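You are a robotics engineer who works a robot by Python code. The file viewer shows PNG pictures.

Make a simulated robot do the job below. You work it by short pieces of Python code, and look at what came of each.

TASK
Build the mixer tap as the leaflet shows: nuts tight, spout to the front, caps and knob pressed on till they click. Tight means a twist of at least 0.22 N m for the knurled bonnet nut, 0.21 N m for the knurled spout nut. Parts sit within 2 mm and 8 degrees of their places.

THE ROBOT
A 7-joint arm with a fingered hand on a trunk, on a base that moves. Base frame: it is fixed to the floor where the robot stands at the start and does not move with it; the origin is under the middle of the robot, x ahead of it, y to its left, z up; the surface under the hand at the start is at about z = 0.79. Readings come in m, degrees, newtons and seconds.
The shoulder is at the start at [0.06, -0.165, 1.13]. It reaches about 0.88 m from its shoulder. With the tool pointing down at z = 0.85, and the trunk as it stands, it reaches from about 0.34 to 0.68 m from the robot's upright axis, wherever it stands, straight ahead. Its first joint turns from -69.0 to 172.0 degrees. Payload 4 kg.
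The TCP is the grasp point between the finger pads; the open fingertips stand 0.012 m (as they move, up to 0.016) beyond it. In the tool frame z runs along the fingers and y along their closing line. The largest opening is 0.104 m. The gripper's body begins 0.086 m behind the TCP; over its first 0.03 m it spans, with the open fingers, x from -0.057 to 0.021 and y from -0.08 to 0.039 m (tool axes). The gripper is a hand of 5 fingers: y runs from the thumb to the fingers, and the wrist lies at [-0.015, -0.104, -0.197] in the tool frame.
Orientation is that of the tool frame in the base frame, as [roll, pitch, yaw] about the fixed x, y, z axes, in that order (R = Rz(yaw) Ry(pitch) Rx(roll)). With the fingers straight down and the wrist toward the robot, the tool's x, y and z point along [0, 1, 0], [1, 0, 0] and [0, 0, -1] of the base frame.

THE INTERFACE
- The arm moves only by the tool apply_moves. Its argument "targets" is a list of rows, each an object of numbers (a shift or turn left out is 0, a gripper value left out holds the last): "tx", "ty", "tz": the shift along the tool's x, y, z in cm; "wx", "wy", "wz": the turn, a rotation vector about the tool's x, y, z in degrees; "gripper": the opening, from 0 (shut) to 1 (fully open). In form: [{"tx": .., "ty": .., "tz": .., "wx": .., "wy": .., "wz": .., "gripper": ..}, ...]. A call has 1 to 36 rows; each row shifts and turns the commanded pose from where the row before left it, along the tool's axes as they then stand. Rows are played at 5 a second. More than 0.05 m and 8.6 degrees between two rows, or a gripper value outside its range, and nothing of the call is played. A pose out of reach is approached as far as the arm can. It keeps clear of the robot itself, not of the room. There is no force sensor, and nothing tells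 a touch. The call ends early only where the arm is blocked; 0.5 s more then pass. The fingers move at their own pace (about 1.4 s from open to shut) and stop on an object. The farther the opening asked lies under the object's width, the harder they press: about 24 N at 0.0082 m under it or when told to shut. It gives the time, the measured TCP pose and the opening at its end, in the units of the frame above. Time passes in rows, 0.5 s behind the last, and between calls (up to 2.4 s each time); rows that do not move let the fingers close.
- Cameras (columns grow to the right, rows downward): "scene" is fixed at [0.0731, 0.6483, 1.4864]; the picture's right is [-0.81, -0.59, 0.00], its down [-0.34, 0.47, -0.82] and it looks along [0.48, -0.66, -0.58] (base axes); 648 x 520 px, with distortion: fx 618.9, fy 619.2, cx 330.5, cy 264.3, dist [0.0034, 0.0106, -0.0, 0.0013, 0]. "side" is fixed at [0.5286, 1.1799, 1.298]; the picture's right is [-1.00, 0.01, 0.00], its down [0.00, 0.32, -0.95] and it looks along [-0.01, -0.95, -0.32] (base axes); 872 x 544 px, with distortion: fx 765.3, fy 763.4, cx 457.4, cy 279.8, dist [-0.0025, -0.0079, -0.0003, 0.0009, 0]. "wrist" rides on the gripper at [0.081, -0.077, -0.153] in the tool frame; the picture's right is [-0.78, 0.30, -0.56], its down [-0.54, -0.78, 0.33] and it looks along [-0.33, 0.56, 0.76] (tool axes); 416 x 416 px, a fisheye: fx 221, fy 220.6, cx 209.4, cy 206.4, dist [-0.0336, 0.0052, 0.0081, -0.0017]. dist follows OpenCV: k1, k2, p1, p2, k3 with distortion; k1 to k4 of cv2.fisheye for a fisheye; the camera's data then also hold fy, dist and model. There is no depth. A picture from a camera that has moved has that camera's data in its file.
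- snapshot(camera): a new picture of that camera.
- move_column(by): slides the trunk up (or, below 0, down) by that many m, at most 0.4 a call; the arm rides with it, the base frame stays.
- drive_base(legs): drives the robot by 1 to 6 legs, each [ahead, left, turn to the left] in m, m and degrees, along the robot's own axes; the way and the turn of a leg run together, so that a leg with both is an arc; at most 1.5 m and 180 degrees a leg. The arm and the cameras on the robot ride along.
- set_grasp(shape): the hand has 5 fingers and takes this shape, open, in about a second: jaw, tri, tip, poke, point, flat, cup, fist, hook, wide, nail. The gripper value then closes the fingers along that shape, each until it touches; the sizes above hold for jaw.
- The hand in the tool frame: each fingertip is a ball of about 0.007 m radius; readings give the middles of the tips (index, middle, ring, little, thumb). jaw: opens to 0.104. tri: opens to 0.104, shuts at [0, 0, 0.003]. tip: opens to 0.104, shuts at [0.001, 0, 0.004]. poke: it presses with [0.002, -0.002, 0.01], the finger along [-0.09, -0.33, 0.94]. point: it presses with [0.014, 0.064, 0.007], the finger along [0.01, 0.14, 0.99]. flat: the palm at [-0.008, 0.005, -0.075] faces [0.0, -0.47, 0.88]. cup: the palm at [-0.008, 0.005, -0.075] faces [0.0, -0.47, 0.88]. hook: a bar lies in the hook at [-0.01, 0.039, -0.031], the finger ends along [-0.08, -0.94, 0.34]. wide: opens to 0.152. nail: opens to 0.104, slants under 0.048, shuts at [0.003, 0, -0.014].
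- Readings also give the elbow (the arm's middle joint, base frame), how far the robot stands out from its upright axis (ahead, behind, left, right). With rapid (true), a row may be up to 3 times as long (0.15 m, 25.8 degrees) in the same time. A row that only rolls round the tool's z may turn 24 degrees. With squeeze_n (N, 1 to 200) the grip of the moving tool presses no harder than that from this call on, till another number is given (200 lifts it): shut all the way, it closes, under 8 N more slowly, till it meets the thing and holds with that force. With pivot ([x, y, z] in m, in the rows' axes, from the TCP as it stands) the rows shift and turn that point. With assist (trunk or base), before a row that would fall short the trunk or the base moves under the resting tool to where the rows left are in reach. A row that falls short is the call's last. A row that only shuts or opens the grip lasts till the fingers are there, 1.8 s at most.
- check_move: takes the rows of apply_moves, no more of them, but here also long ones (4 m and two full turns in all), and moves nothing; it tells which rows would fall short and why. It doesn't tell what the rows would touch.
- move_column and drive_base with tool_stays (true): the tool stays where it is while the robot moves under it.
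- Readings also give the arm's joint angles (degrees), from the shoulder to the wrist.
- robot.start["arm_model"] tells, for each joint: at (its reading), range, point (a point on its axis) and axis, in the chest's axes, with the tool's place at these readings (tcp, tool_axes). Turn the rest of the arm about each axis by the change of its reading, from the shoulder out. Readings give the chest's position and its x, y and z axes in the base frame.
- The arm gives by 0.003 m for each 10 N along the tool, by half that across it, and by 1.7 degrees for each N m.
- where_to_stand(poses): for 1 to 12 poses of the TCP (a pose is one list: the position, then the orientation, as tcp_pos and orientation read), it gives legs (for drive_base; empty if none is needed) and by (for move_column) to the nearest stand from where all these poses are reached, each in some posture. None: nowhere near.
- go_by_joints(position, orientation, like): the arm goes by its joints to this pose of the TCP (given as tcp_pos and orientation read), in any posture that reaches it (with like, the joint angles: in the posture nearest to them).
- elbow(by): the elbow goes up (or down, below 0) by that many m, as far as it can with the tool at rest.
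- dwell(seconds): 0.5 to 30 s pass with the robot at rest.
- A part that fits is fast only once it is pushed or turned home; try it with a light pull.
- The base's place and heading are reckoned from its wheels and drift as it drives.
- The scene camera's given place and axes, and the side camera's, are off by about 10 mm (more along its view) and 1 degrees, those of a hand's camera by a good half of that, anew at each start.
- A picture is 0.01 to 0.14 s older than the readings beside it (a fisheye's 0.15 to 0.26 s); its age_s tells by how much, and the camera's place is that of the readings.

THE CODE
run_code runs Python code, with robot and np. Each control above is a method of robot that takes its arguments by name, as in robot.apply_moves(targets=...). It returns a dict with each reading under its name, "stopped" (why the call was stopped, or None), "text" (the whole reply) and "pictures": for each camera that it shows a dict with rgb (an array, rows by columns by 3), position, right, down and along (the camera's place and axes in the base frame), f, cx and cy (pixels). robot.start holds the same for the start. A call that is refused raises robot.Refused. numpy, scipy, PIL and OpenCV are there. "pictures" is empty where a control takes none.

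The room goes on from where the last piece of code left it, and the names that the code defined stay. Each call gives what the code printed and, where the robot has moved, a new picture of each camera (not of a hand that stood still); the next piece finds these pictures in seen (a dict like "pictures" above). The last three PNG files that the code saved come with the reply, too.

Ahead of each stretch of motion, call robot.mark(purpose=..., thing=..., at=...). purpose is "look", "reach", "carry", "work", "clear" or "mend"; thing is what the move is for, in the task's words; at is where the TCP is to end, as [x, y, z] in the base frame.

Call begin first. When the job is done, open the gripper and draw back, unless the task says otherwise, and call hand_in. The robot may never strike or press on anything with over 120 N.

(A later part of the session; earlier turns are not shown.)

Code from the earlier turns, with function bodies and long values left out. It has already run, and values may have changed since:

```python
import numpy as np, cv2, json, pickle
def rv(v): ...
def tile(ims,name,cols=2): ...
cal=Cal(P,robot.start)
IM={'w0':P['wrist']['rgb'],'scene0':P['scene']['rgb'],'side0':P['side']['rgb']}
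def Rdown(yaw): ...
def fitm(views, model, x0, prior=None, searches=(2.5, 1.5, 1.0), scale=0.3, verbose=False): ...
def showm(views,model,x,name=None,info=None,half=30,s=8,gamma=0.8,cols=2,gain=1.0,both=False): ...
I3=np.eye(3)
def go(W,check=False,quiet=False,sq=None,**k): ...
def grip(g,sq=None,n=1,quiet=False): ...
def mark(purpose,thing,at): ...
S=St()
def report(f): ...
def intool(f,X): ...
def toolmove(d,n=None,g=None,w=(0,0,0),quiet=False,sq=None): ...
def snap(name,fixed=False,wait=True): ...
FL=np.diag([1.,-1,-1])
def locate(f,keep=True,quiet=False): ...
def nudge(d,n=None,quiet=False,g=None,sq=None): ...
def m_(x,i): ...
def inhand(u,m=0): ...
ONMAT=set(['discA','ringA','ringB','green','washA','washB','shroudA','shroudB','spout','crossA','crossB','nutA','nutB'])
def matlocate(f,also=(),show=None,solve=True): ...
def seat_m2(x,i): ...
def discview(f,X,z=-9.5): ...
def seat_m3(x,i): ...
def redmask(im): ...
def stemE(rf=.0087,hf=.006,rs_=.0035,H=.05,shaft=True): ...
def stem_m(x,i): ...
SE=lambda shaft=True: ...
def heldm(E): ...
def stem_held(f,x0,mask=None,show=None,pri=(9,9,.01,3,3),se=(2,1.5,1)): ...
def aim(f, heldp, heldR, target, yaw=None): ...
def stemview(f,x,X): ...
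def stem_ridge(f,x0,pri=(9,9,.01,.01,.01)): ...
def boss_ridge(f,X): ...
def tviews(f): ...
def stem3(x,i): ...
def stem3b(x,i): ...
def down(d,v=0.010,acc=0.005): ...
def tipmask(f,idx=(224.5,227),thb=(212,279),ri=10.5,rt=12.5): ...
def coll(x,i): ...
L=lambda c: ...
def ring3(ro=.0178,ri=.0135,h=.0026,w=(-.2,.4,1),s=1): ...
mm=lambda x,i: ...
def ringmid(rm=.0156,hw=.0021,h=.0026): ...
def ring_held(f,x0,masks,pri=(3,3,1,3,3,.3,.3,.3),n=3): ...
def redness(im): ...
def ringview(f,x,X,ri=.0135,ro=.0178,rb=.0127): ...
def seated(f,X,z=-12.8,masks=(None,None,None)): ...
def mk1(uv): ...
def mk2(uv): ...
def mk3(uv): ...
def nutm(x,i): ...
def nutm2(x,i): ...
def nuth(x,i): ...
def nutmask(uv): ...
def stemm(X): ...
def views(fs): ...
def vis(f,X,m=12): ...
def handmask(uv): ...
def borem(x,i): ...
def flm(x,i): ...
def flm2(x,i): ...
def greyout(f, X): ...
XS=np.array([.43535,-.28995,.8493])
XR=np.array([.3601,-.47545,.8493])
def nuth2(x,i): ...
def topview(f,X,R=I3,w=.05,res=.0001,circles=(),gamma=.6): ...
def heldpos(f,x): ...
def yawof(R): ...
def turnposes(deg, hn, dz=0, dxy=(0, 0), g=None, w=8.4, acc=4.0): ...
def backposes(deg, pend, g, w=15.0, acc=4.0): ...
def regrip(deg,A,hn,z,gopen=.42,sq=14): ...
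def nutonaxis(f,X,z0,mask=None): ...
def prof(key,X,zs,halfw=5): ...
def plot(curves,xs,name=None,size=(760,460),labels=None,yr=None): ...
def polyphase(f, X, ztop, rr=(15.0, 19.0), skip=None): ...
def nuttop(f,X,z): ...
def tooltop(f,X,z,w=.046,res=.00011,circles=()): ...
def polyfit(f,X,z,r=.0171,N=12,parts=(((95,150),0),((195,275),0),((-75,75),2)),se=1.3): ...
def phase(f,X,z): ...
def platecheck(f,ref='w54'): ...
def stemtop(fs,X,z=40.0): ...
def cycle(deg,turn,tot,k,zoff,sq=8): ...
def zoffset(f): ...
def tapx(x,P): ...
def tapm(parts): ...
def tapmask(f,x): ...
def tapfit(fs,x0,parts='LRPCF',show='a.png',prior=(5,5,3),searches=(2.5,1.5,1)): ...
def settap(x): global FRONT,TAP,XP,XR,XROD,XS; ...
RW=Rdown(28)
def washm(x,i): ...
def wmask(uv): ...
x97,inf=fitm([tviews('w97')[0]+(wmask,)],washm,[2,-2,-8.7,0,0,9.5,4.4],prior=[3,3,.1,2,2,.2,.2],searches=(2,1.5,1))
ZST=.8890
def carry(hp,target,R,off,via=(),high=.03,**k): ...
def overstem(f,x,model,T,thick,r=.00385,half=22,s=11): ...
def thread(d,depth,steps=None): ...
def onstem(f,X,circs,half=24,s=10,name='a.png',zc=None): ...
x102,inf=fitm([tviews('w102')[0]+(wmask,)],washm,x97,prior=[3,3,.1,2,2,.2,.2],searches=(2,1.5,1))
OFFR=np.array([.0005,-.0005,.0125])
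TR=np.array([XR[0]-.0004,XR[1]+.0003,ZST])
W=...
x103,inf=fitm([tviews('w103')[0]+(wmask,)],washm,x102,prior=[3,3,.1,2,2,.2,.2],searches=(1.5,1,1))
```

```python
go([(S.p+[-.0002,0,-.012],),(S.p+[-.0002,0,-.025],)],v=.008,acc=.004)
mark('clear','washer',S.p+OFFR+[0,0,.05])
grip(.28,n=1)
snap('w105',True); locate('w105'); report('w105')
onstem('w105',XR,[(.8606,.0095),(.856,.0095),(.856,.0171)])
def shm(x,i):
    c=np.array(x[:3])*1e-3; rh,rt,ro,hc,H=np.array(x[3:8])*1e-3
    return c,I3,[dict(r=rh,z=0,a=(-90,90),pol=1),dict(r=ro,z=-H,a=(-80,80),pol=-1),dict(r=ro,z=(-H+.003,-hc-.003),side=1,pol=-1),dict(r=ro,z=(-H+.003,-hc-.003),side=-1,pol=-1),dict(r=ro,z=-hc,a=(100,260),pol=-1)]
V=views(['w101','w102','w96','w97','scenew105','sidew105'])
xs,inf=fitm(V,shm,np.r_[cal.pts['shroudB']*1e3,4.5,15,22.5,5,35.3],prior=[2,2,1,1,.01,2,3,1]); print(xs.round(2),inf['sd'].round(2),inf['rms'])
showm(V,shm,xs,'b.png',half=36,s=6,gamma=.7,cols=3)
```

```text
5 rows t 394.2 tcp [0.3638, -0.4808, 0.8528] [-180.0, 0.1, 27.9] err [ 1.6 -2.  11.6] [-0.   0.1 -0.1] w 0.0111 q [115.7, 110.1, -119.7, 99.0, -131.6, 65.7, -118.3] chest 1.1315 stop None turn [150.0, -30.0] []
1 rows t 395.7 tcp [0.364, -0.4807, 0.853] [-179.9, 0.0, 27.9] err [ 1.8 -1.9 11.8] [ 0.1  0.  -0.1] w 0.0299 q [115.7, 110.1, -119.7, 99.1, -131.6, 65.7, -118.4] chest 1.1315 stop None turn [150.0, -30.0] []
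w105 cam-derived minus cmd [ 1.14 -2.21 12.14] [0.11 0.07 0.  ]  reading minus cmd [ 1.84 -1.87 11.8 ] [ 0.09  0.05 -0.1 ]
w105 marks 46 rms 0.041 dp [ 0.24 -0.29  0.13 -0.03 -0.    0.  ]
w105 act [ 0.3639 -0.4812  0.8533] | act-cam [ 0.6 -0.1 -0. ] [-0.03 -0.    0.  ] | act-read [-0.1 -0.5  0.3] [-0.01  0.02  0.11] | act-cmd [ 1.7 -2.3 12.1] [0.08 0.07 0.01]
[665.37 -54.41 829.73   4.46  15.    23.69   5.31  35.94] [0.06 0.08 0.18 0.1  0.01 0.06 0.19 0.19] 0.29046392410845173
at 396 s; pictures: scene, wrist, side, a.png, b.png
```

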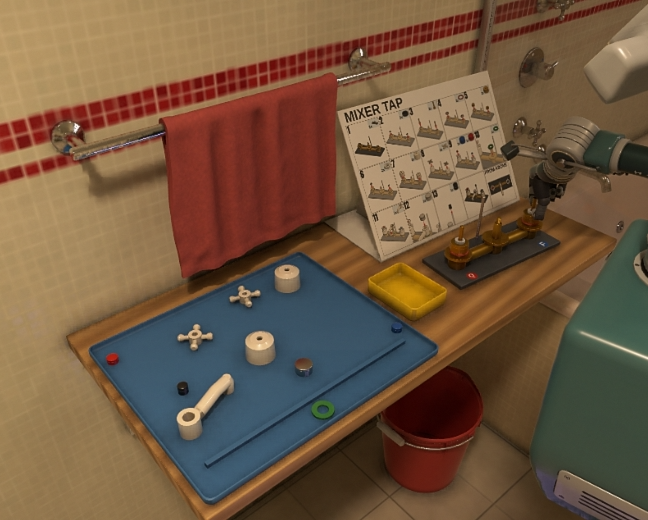

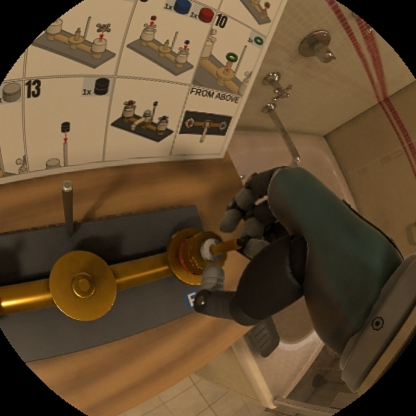

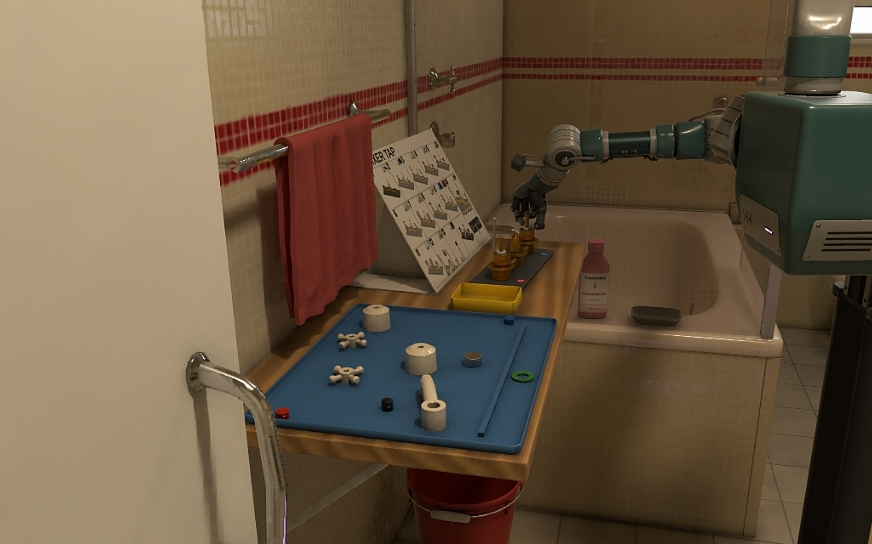

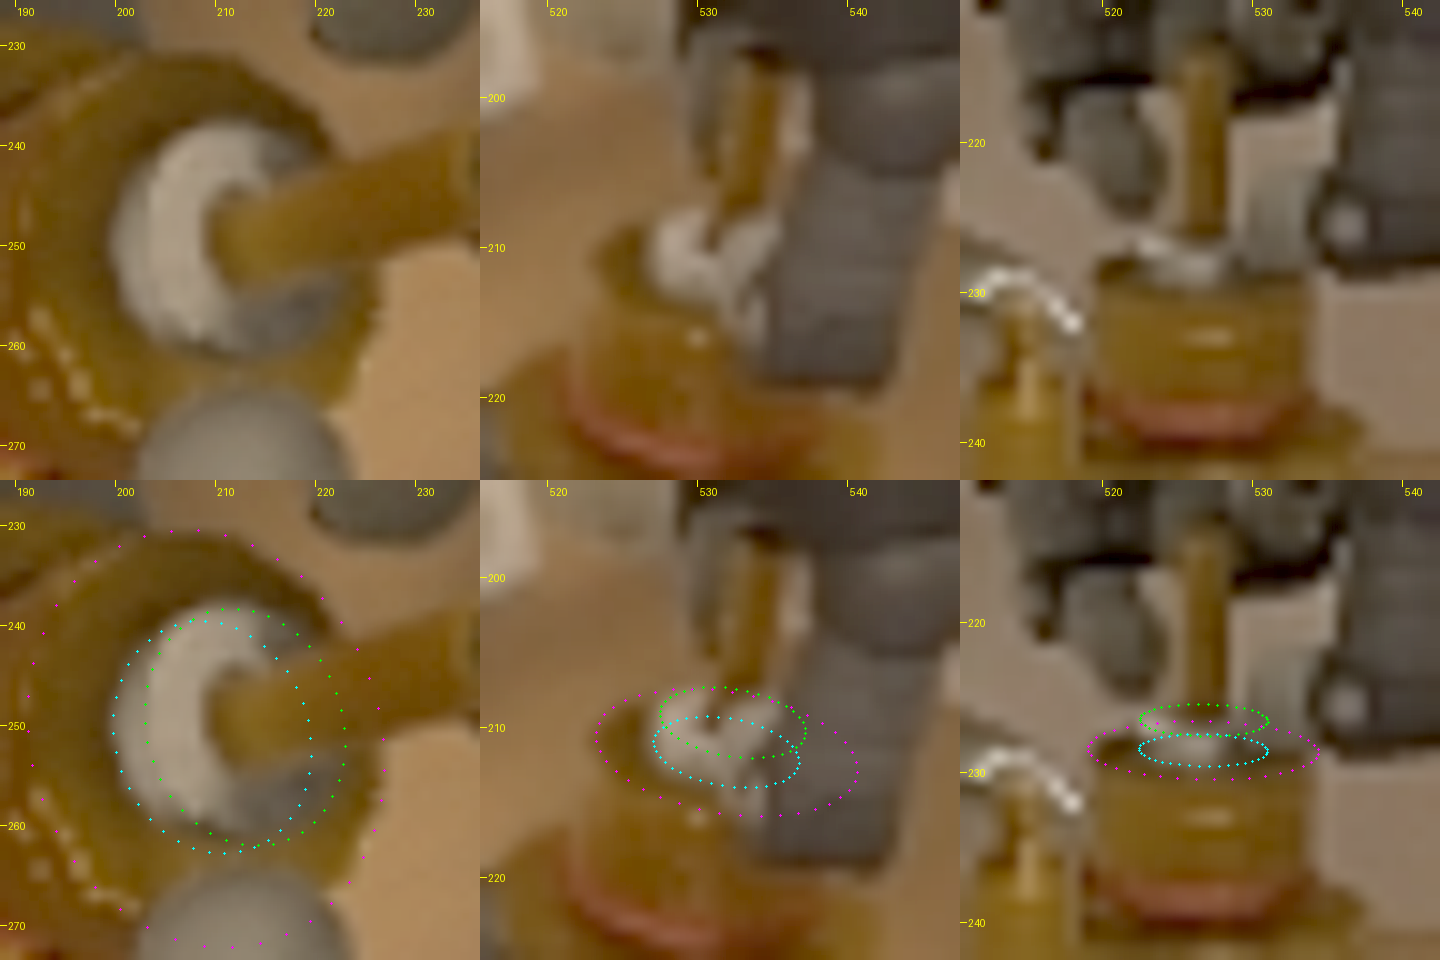

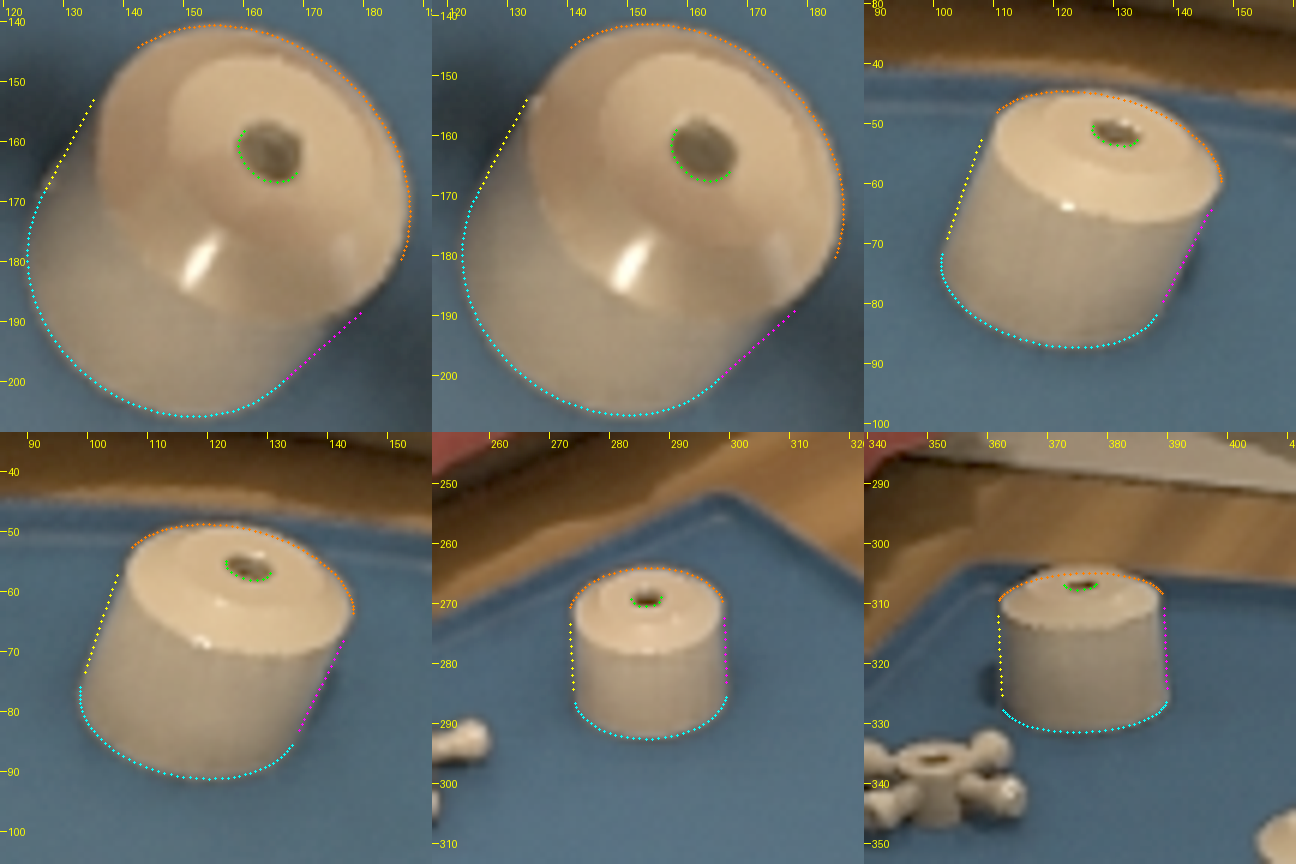

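```python
cal.pts['shroudB']=np.r_[xs[:2]*1e-3,.8297]; cal.pts['shroudA'][2]=.8297
XA=cal.pts['shroudA']; RS=Rdown(42); OFFM=np.array([0.0025,-.0012,.0115])
hov=np.array([XA[0],XA[1],.862])-OFFM
mark('reach','shroud',[XA[0],XA[1],.819])
W=[(S.p+[0,0,.045],),(S.p+[0,.04,.07],RW),(np.array([.41,-.2,.915]),Rdown(34)),(hov+[-.01,-.015,.045],RS),(hov,)]
go(W,blend=.03,v=.045)
S.r=robot.set_grasp(shape='tri'); S.g=1.0
snap('w106',True,wait=False); matlocate('w106',also=['shroudA'],solve=False)
def shfit(f,X):
    m=lambda x,i:shm([x[0],x[1],X[2]*1e3,4.46,15,23.7,5.3,35.8],i)
    x,inf=fitm([(IM[f],cal.cam(f),handmask)],m,X[:2]*1e3,prior=[3,3]); showm(views([f]),m,x,'a.png',half=40,s=7,both=True); return np.r_[x*1e-3,X[2]]
X=shfit('w106',XA); print((X-XA)*1e3,intool('w106',X)*1e3)
```

```text
20 rows t 400.7 tcp [0.5816, 0.1149, 0.8631] [179.9, -0.1, 41.6] err [ 1.8 -2.8 12.6] [-0.  -0.1 -0.4] w 0.03 q [97.6, 20.5, -111.6, 97.3, -115.7, 92.4, -52.4] chest 1.1305 stop None turn [250.0, -90.0] []
w106 cam-derived minus cmd [ 4.   -3.77 12.94] [-0.02 -0.07 -0.23]  reading minus cmd [ 3.15 -2.82 13.4 ] [-0.01 -0.14 -0.4 ]
w106 {'crossA': ([0.6, -0.6], [4.48], np.float64(0.1)), 'crossB': ([0.3, -1.1], [3.98], np.float64(0.11)), 'green': ([-0.4, 0.1], [16.78, 8.71], np.float64(0.13)), 'shroudA': ([1.5, -0.2], [4.04], np.float64(0.35)), 'shroudB': ([1.1, -1.7], [4.35], np.float64(0.08))}
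w106 marks 0 rms 0.328 dp [-1.08  0.06 -0.42  0.18 -0.29  0.2 ]
w106 act [0.5823 0.1145 0.8632] | act-cam [-1.5  0.5 -0.2] [ 0.18 -0.29  0.2 ] | act-read [-0.7 -0.4 -0.7] [ 0.17 -0.21  0.37] | act-cmd [ 2.5 -3.2 12.7] [ 0.16 -0.35 -0.03]
[-0.5523  0.4292  0.    ] [ 1.0179 -2.2667 33.5472]
at 402 s; pictures: scene, wrist, side, a.png
```

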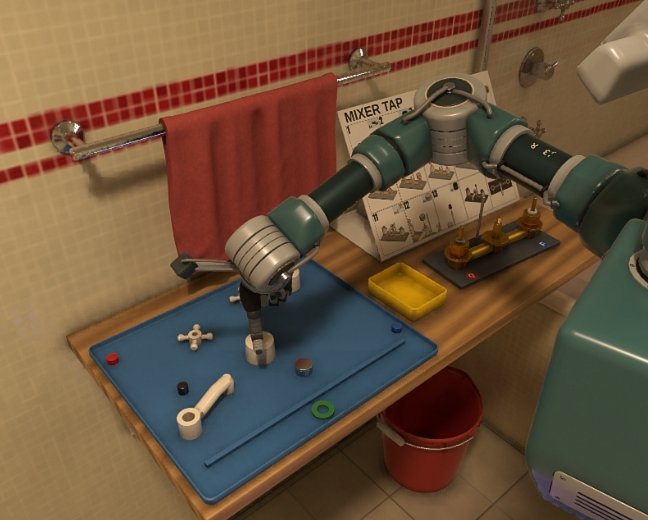

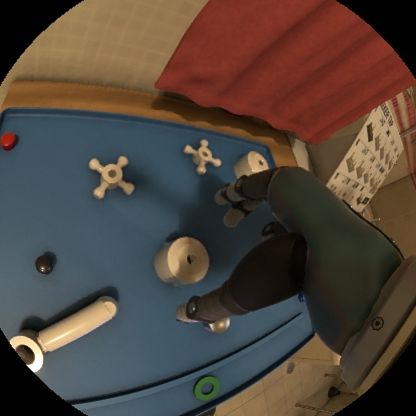

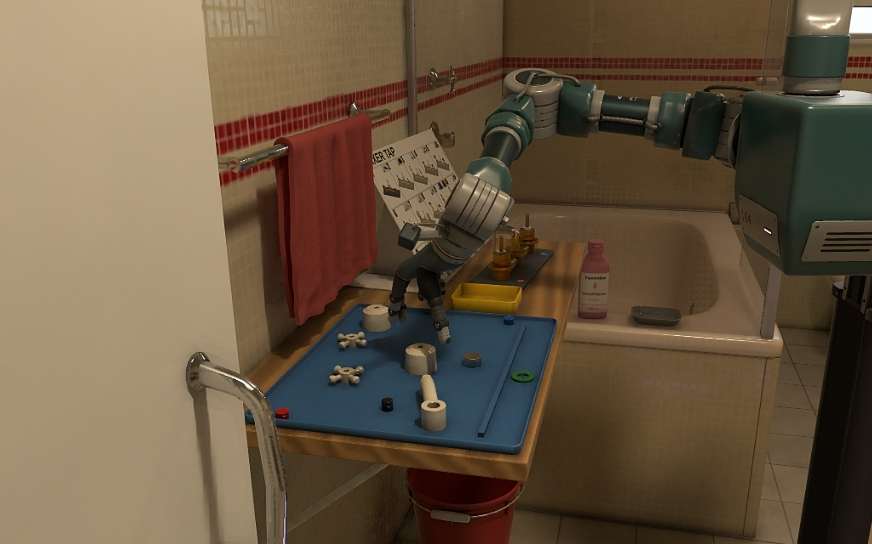

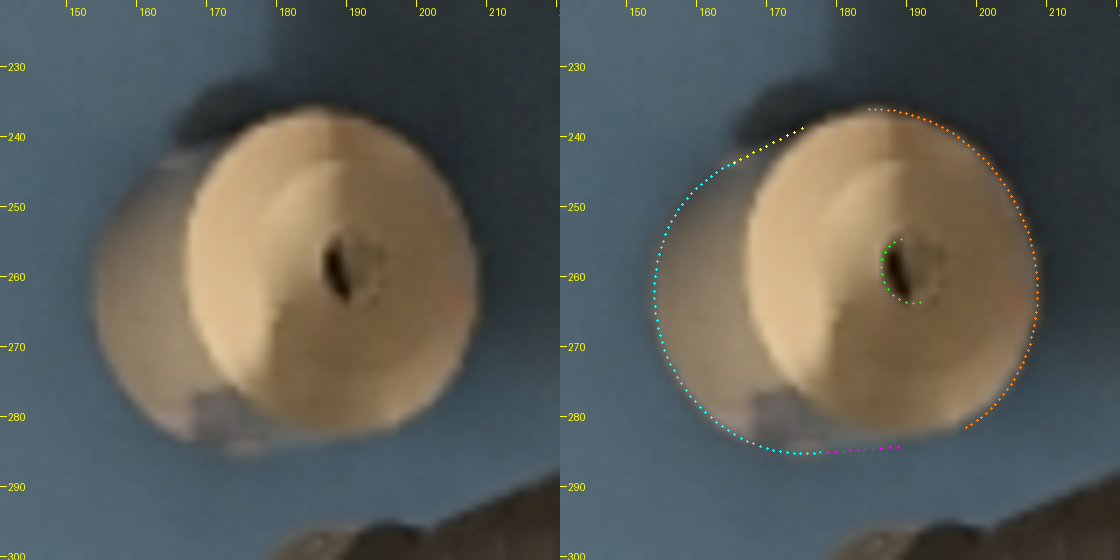

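```python
d=np.array([1.3,-1.5,44])*1e-3
go([(S.p+S.R@(d*[1,1,.5]),None,.62),(S.p+S.R@d,None,.57)],v=.011,acc=.005)
grip(0,sq=8,n=3); print(S.r['fingertips'])
snap('w107',True); ONMAT.discard('shroudA'); matlocate('w107',solve=False)
def shh(x,i):
    c=np.array(x[:3])*1e-3; R=rv([x[3],x[4],0])@FL; ro=.0237+x[5]*1e-3
    return c,R,[dict(r=.00446,z=0,a=(-85,85),pol=1),dict(r=ro,z=-.0358,a=(-70,70),pol=-1),dict(r=ro,z=-.0053,a=(100,260)),dict(r=ro,z=-.0053,a=(-80,80),pol=-1),dict(r=ro,z=(-.033,-.008),side=1),dict(r=ro,z=(-.033,-.008),side=-1)]
def shmask(uv): return ~((uv[:,1]>270)&(uv[:,0]>190))&~((uv[:,1]<232)&(uv[:,0]>200))
h=intool('w107',X)*1e3; print(h)
x107,inf=fitm([tviews('w107')[0]+(shmask,)],shh,np.r_[h,0,0,0],prior=[3,3,.1,1,1,.2],searches=(2.5,1.5,1)); print(x107.round(2),inf['sd'].round(2),inf['rms'],inf['per'])
tile(showm(tviews('w107'),shh,x107,half=42,s=6,gamma=.6,both=True),'a.png',2)
```

```text
7 rows t 405.5 tcp [0.5813, 0.1181, 0.818] [179.9, -0.1, 41.6] err [ 1.5 -1.6 11.5] [-0.  -0.1 -0.4] w 0.0632 q [93.2, 18.8, -113.9, 95.0, -119.3, 89.7, -50.0] chest 1.1305 stop None turn [250.0, -90.0] []
3 rows t 407.6 tcp [0.5814, 0.1179, 0.818] [179.9, -0.1, 41.6] err [ 1.6 -1.8 11.5] [-0.  -0.1 -0.4] w 0.0398 q [93.2, 18.9, -113.9, 95.0, -119.3, 89.7, -50.0] chest 1.1305 stop None turn [250.0, -90.0] []
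[[0.0088, 0.0249, 0.0043], [-0.009, 0.0245, 0.0043], [-0.0256, -0.0068, -0.0631], [-0.035, -0.0064, -0.068], [-0.0006, -0.0284, 0.0035]]
w107 cam-derived minus cmd [ 2.43 -1.37 11.  ] [ 0.05 -0.07 -0.18]  reading minus cmd [ 1.59 -1.81 11.5 ] [-0.01 -0.14 -0.4 ]
w107 {'crossA': ([0.2, 0.0], [4.35], np.float64(0.16)), 'crossB': ([0.2, -0.1], [4.02], np.float64(0.16)), 'green': ([-0.1, 0.3], [16.84, 8.65], np.float64(0.18)), 'shroudB': ([0.3, -0.1], [4.46], np.float64(0.17))}
w107 marks 0 rms 0.097 dp [-0.1  -0.24 -0.19 -0.   -0.    0.03]
w107 act [0.5817 0.1179 0.8176] | act-cam [-0.5 -0.5  0.1] [-0.   -0.    0.03] | act-read [ 0.3 -0.  -0.4] [0.05 0.07 0.24] | act-cmd [ 1.9 -1.8 11.1] [ 0.04 -0.07 -0.16]
[ -0.5466   0.7377 -12.1387]
[ -0.41  -1.42 -12.13  -0.67   1.27  -0.71] [0.16 0.14 0.13 0.52 0.53 0.15] 0.27092835713915436 [(0, 0, 8, -0.55), (0, 1, 16, -0.71), (0, 2, 42, -0.02), (0, 3, 43, -0.04), (0, 5, 10, 0.21)]
at 408 s; pictures: scene, wrist, side, a.png
```

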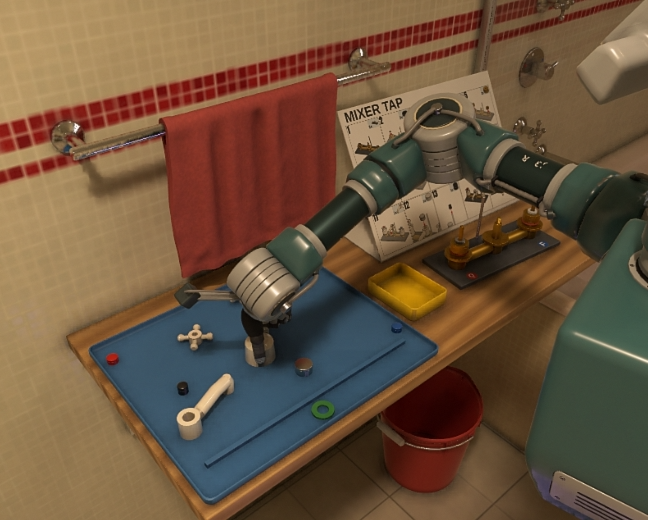

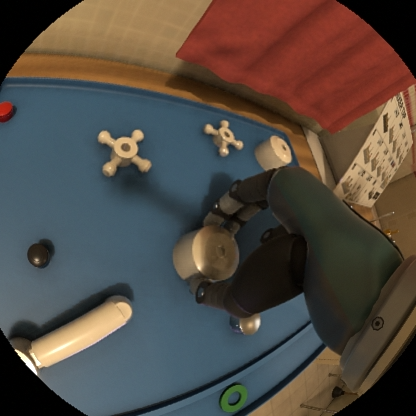

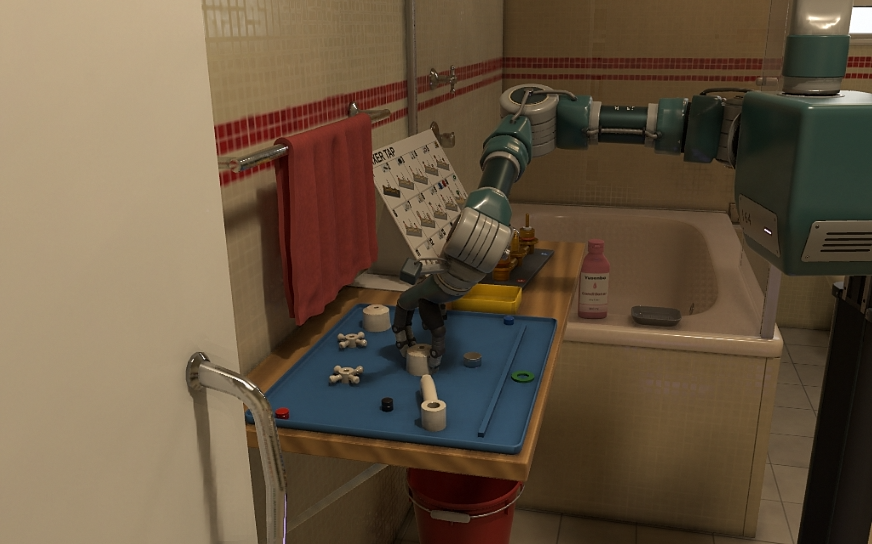

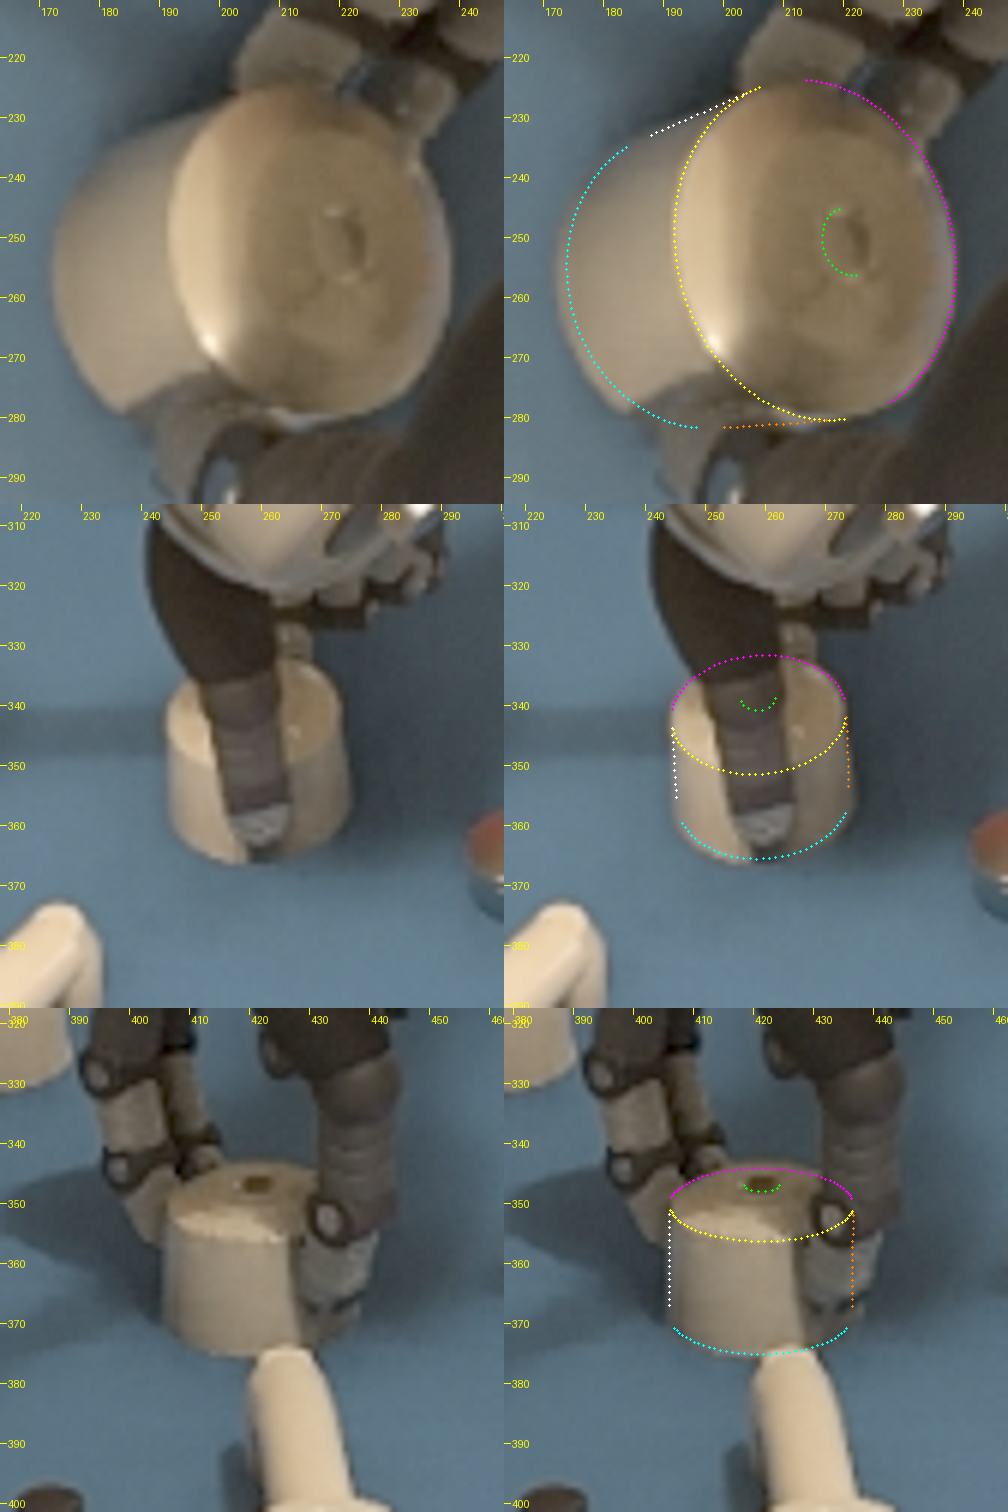

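```python
def shm2(x,i):
    c=np.array(x[:3])*1e-3; rh,rt,rb,hc,H,rtop=np.array(x[3:9])*1e-3
    return c,I3,[dict(r=rh,z=0,a=(-90,90),pol=1),dict(r=rb,z=-H,a=(-75,75),pol=-1),dict(r=rt,z=-hc,a=(105,255),pol=-1),dict(r=rt,z=-hc,a=(-75,75))]
V=views(['w101','w102','w96','w97','scenew105','sidew105'])
xs,inf=fitm(V,shm2,np.r_[cal.pts['shroudB']*1e3,4.5,23,24.2,5,35.6,14],prior=[2,2,1,1,2,2,3,1,.1]); print(xs.round(2),inf['sd'].round(2),inf['rms'])
SH=xs[3:8]*1e-3
def shh(x,i):
    c=np.array(x[:3])*1e-3; R=rv([x[3],x[4],0])@FL; rh,rt,rb,hc,H=SH; b=x[5]*1e-3
    return c,R,[dict(r=rh,z=0,a=(-85,85),pol=1),dict(r=rb+b,z=-H,a=(-70,70)),dict(r=rt+b,z=-hc,a=(105,255)),dict(r=rt+b,z=-hc,a=(-75,75))]
x107,inf=fitm([tviews('w107')[0]+(shmask,)],shh,np.r_[x107[:3],0,0,0],prior=[3,3,.1,1,1,.2],searches=(2,1.5,1)); print(x107.round(2),inf['sd'].round(2),inf['rms'],inf['per'])
tile(showm(tviews('w107'),shh,x107,half=42,s=6,gamma=.6),'a.png',3)
xl,im2=stemtop(['w100','w98','w101','scenew105','w103'],XS); 
```

```text
[665.68 -54.91 829.35   4.6   22.77  24.3    4.41  35.38  14.  ] [0.05 0.07 0.18 0.11 0.03 0.09 0.18 0.21 0.13] 0.1957526610765027
[  0.18  -1.94 -12.13   0.12   0.42  -0.03] [0.12 0.13 0.13 0.31 0.27 0.06] 0.2090668137700476 [(0, 0, 6, -0.75), (0, 1, 58, 0.01), (0, 2, 43, -0.01), (0, 3, 43, -0.04)]
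stem [ 0.55 -0.46  0.75 -0.25  3.99] [0.13 0.25 0.21 0.54 0.06] 0.33
at 408 s; pictures: a.png
```

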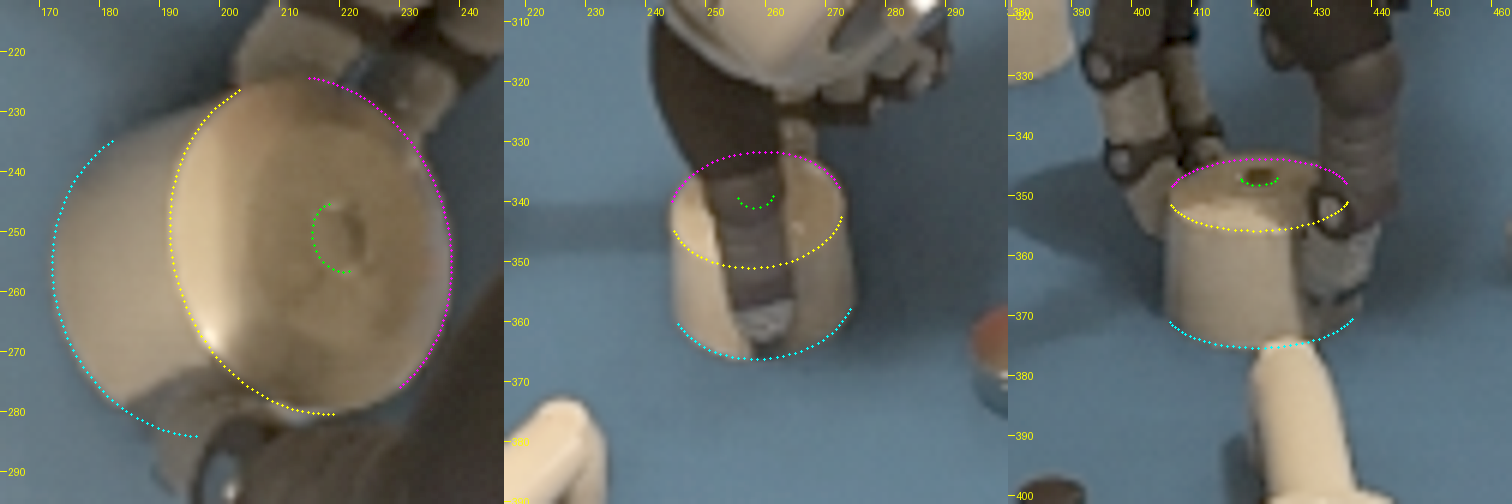

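```python
cal.pts['shroudB']=xs[:3]*1e-3
x107[:3]=[0,-1.77,-11.8]; TL=np.array([XS[0]+.0005,XS[1]-.0003,ZST]); OFFL=np.array([.0015,-.001,.0118])
mark('carry','shroud',[XS[0],XS[1],.855])
W=carry(x107[:3],TL+[0,0,.0105],RS,OFFL,via=[(S.p+[0,0,.04],),(S.p+[-.04,-.08,.095],),(np.array([.44,-.24,.925]),)],high=.046)
go(W,blend=.025,vend=.6)
snap('w108',True); locate('w108'); report('w108'); tapfit(['w108'],TAP,'LC',show=None,prior=(.5,.5,.01))
x108,inf=fitm([tviews('w108')[0]+(shmask,)],shh,x107,prior=[3,3,.1,1,1,.2],searches=(2,1.5,1)); print(x108.round(2),inf['sd'].round(2),inf['rms'],inf['per'])
B=overstem('w108',x108,shh,TL,.006,half=40,s=6)
```

```text
18 rows t 412.1 tcp [0.4367, -0.2919, 0.8862] [-179.9, 0.2, 41.9] err [ 1.3 -1.5 10.3] [-0.1  0.2 -0.1] w 0.0399 q [111.2, 96.2, -117.4, 121.2, -131.8, 77.2, -100.6] chest 1.1265 stop None turn [300.0, -50.0] []
w108 cam-derived minus cmd [ 3.46 -0.65 10.8 ] [ 0.07  0.2  -0.05]  reading minus cmd [ 1.28 -1.42 10.5 ] [-0.06  0.22 -0.1 ]
w108 marks 108 rms 0.045 dp [ 0.05  0.29  0.86 -0.15  0.04 -0.06]
w108 act [ 0.4378 -0.2911  0.8874] | act-cam [-1.  -0.1  0.7] [-0.15  0.04 -0.06] | act-read [1.1 0.7 1. ] [-0.02  0.02 -0.01] | act-cmd [ 2.4 -0.7 11.5] [-0.08  0.24 -0.11]
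tap [ 3.37 -1.05  1.92] [0.11 0.1  0.01] 0.22 [(0, 0, 51, 0.0), (0, 1, 30, 0.07)]
[  0.23  -1.32 -11.82   1.08   1.18   0.15] [0.13 0.12 0.14 0.27 0.23 0.06] 0.22503874904079826 [(0, 0, 17, 0.23), (0, 1, 59, 0.04), (0, 2, 44, 0.07), (0, 3, 44, -0.11)]
hole bottom - stem top [1.432  0.2521 4.2293] axis [ 0.0014 -0.0264  0.9997]
at 413 s; pictures: scene, wrist, side, a.png
```

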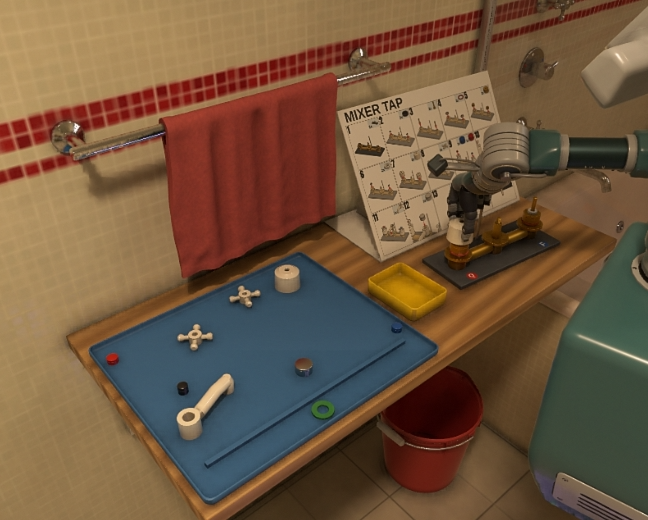

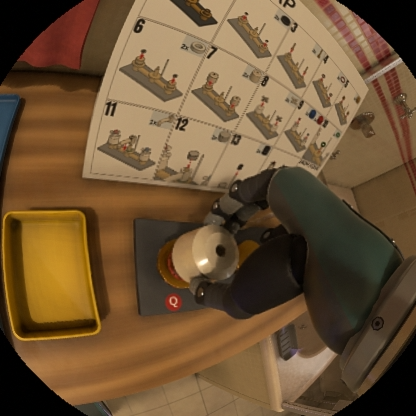

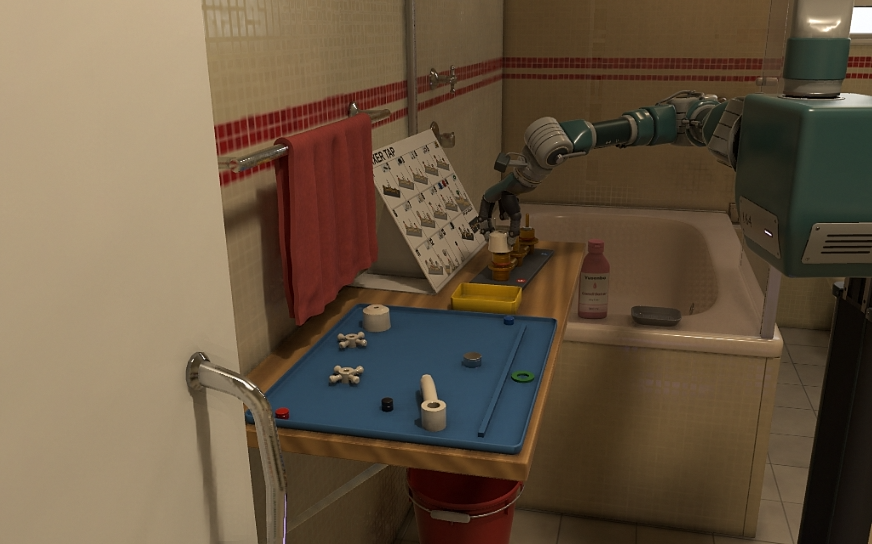

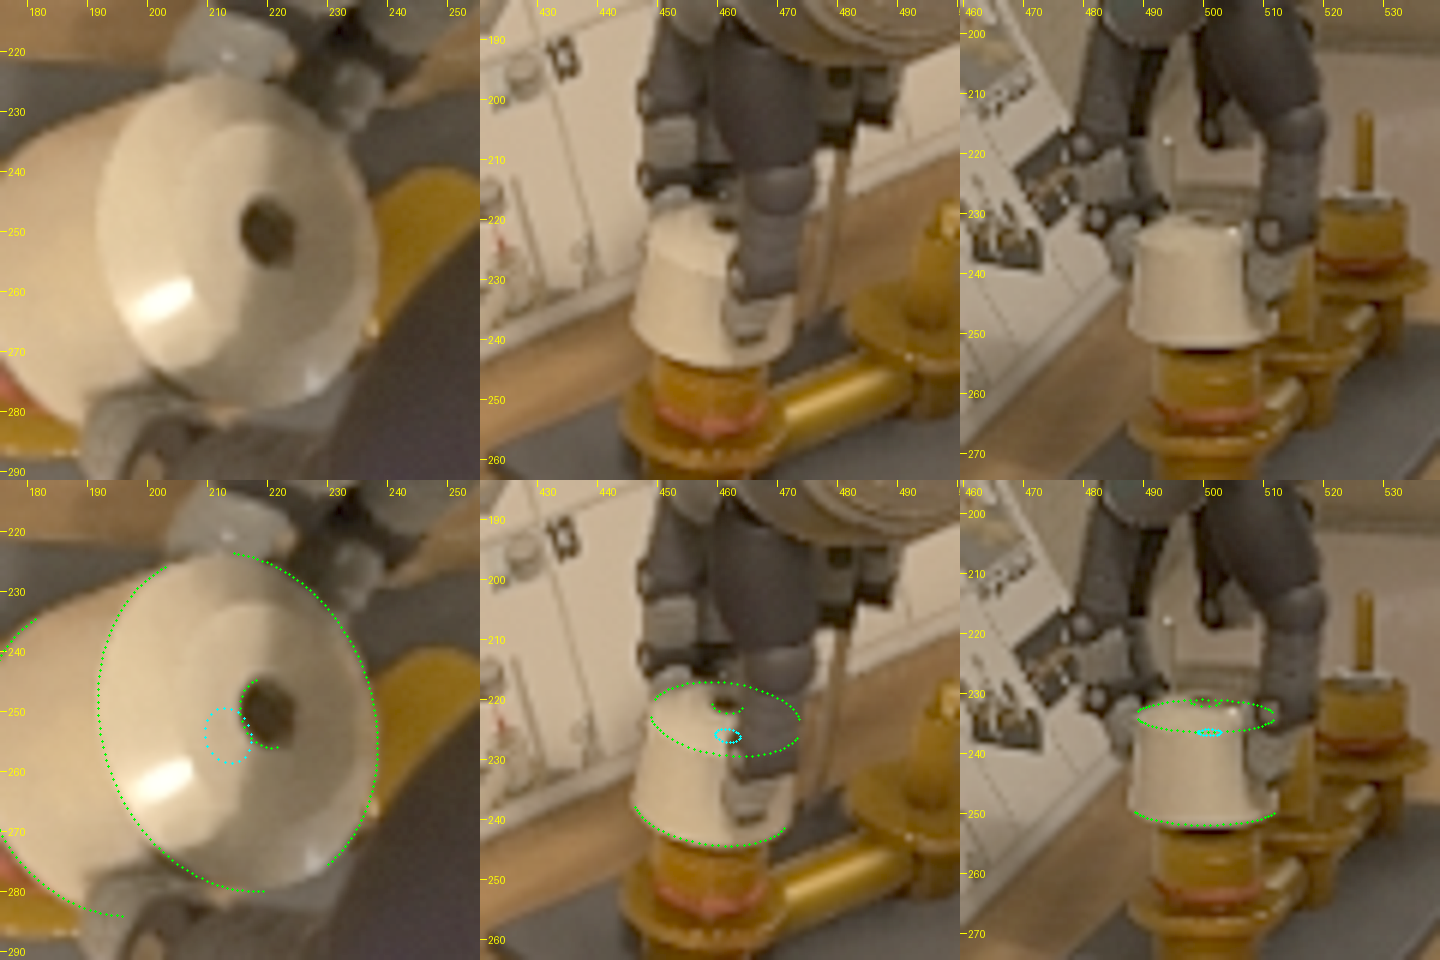

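```python
thread([-1.35,-.2],11.5)
snap('w109',True); locate('w109'); report('w109')
B=overstem('w109',x108,shh,TL,.006,half=30,s=8)
```

```text
6 rows t 414.2 tcp [0.4367, -0.2926, 0.8761] [-180.0, 0.1, 41.7] err [ 2.6 -2.  11.7] [-0.1  0.1 -0.3] w 0.0395 q [109.9, 96.3, -118.3, 121.1, -133.1, 75.6, -99.6] chest 1.1265 stop None turn [300.0, -50.0] []
w109 cam-derived minus cmd [ 1.32 -2.68 11.39] [-0.02  0.27 -0.11]  reading minus cmd [ 2.63 -2.12 11.7 ] [-0.13  0.15 -0.3 ]
w109 marks 115 rms 0.035 dp [ 0.17  0.89  0.22 -0.06 -0.02  0.01]
w109 act [ 0.4362 -0.2921  0.8762] | act-cam [0.8 1.2 0.4] [-0.06 -0.02  0.01] | act-read [-0.5  0.6  0.1] [0.05 0.1  0.2 ] | act-cmd [ 2.1 -1.5 11.8] [-0.08  0.24 -0.1 ]
hole bottom - stem top [-0.1915 -0.7073 -7.0152] axis [ 0.0015 -0.0264  0.9997]
at 415 s; pictures: scene, wrist, side, a.png
```

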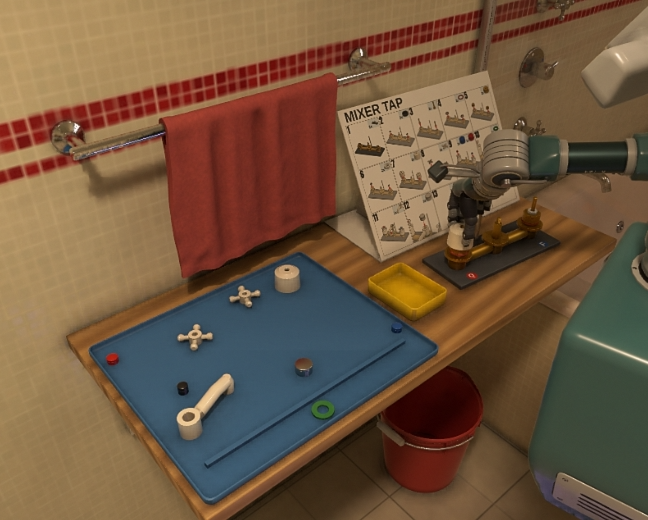

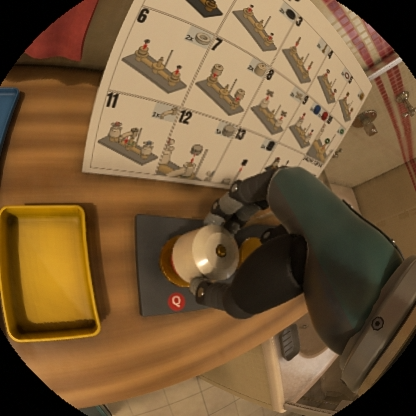

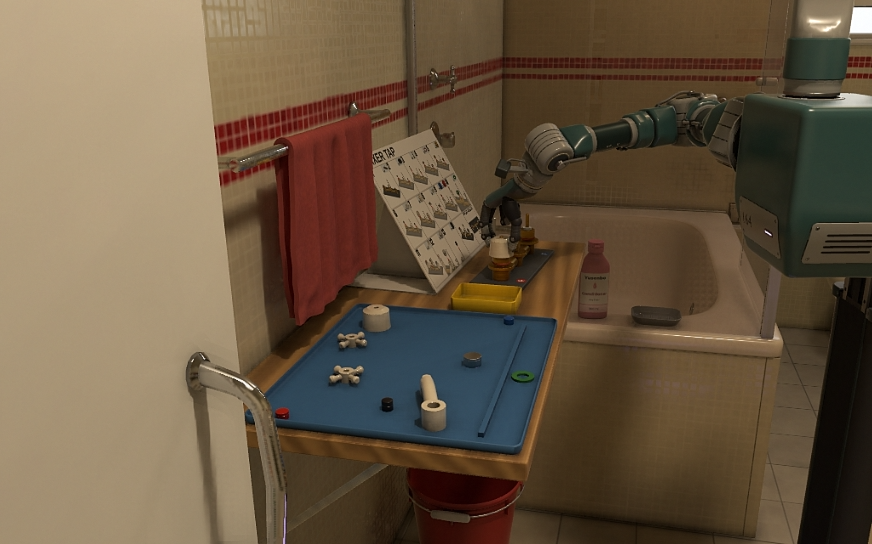

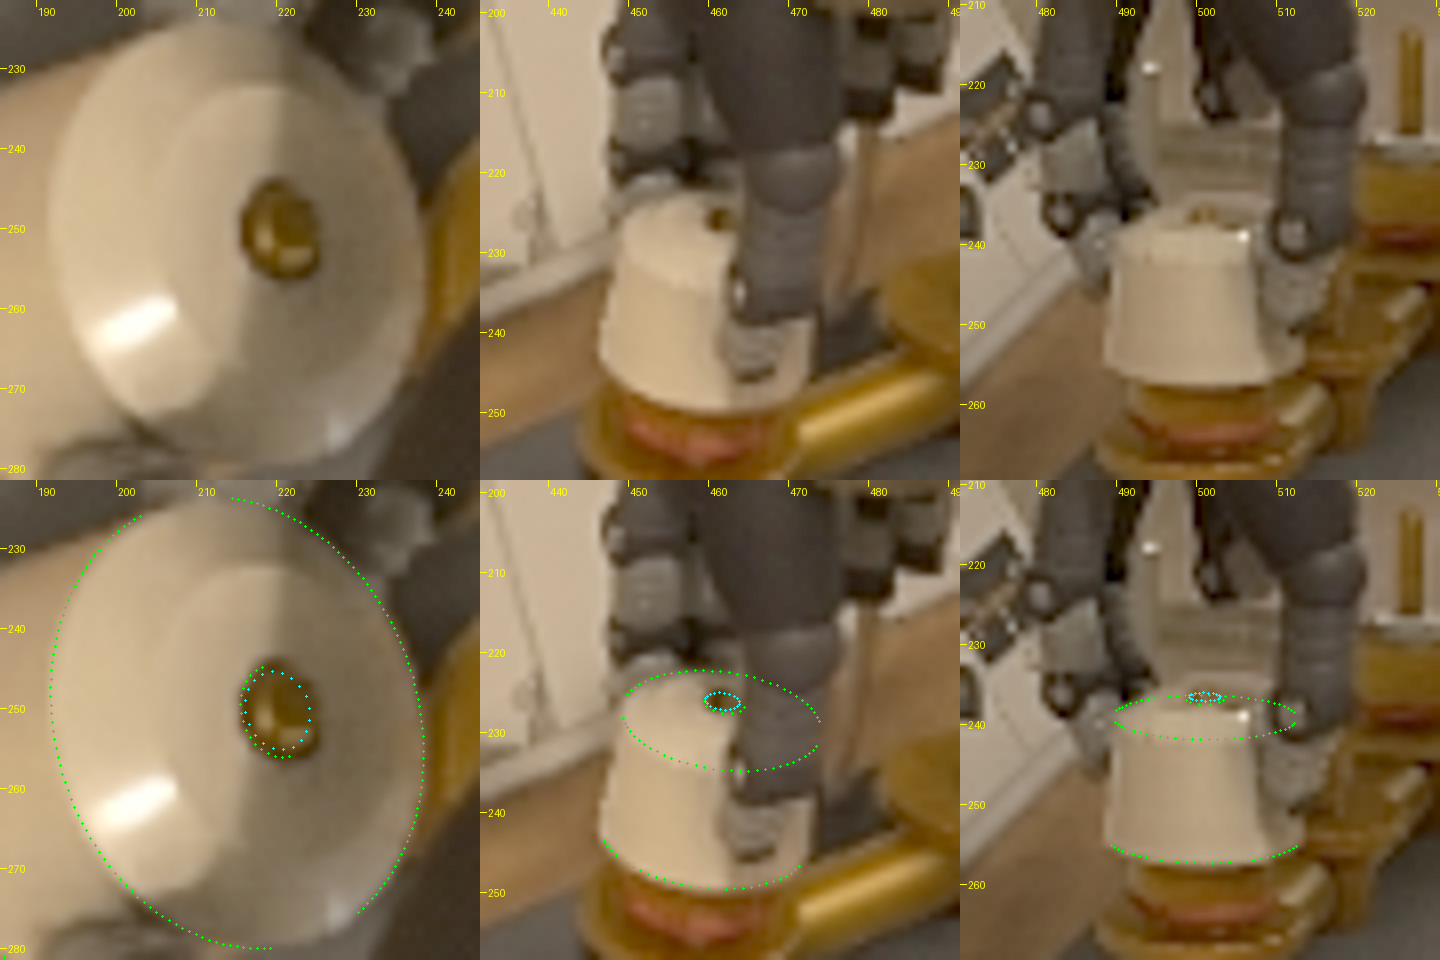

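```python
go([(S.p+[-.0001,.0006,-.010],),(S.p+[-.0001,.0006,-.0218],)],v=.006,acc=.004,vend=.5)
mark('clear','shroud',S.p+OFFL+[0,0,.06])
grip(.57,n=1)
snap('w110',True); locate('w110'); report('w110')
def shfit2(f,X,z0=.8666):
    m=lambda x,i:shm2([X[0]*1e3+x[0],X[1]*1e3+x[1],x[2]]+list(SH*1e3)+[14],i)
    V=[(IM[f],cal.cam(f),shmask)]+views(['scene'+f,'side'+f]); x,inf=fitm(V,m,[0,0,z0*1e3],prior=[2,2,2],searches=(2,1.5,1)); print('shroud',x.round(2),inf['sd'].round(2),round(inf['rms'],2))
    tile(showm(V,m,x,half=42,s=6,gamma=.6),'a.png',3); return x
shfit2('w110',XS)
```

```text
6 rows t 416.4 tcp [0.4356, -0.2912, 0.8561] [-180.0, 0.2, 41.7] err [ 1.6 -1.2 13.5] [-0.1  0.1 -0.3] w 0.0395 q [107.5, 95.4, -120.1, 120.5, -135.6, 72.8, -96.6] chest 1.1266 stop None turn [300.0, -50.0] []
1 rows t 418.1 tcp [0.4357, -0.291, 0.8557] [-180.0, 0.2, 41.7] err [ 1.7 -1.  13.1] [-0.1  0.1 -0.3] w 0.0584 q [107.4, 95.4, -120.1, 120.5, -135.5, 72.7, -96.6] chest 1.1265 stop None turn [300.0, -50.0] []
w110 cam-derived minus cmd [ 3.58 -1.39 12.76] [-0.07  0.19 -0.13]  reading minus cmd [ 1.73 -1.02 13.1 ] [-0.13  0.15 -0.3 ]
w110 marks 110 rms 0.042 dp [-0.53  0.33 -0.48 -0.01  0.05  0.01]
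w110 act [ 0.4361 -0.2909  0.8551] | act-cam [-1.5  0.5 -0.3] [-0.01  0.05  0.01] | act-read [ 0.4  0.1 -0.6] [0.06 0.09 0.18] | act-cmd [ 2.1 -0.9 12.5] [-0.07  0.24 -0.12]
shroud [ -0.14   0.35 867.06] [0.11 0.14 0.15] 0.37
at 419 s; pictures: scene, wrist, side, a.png
```

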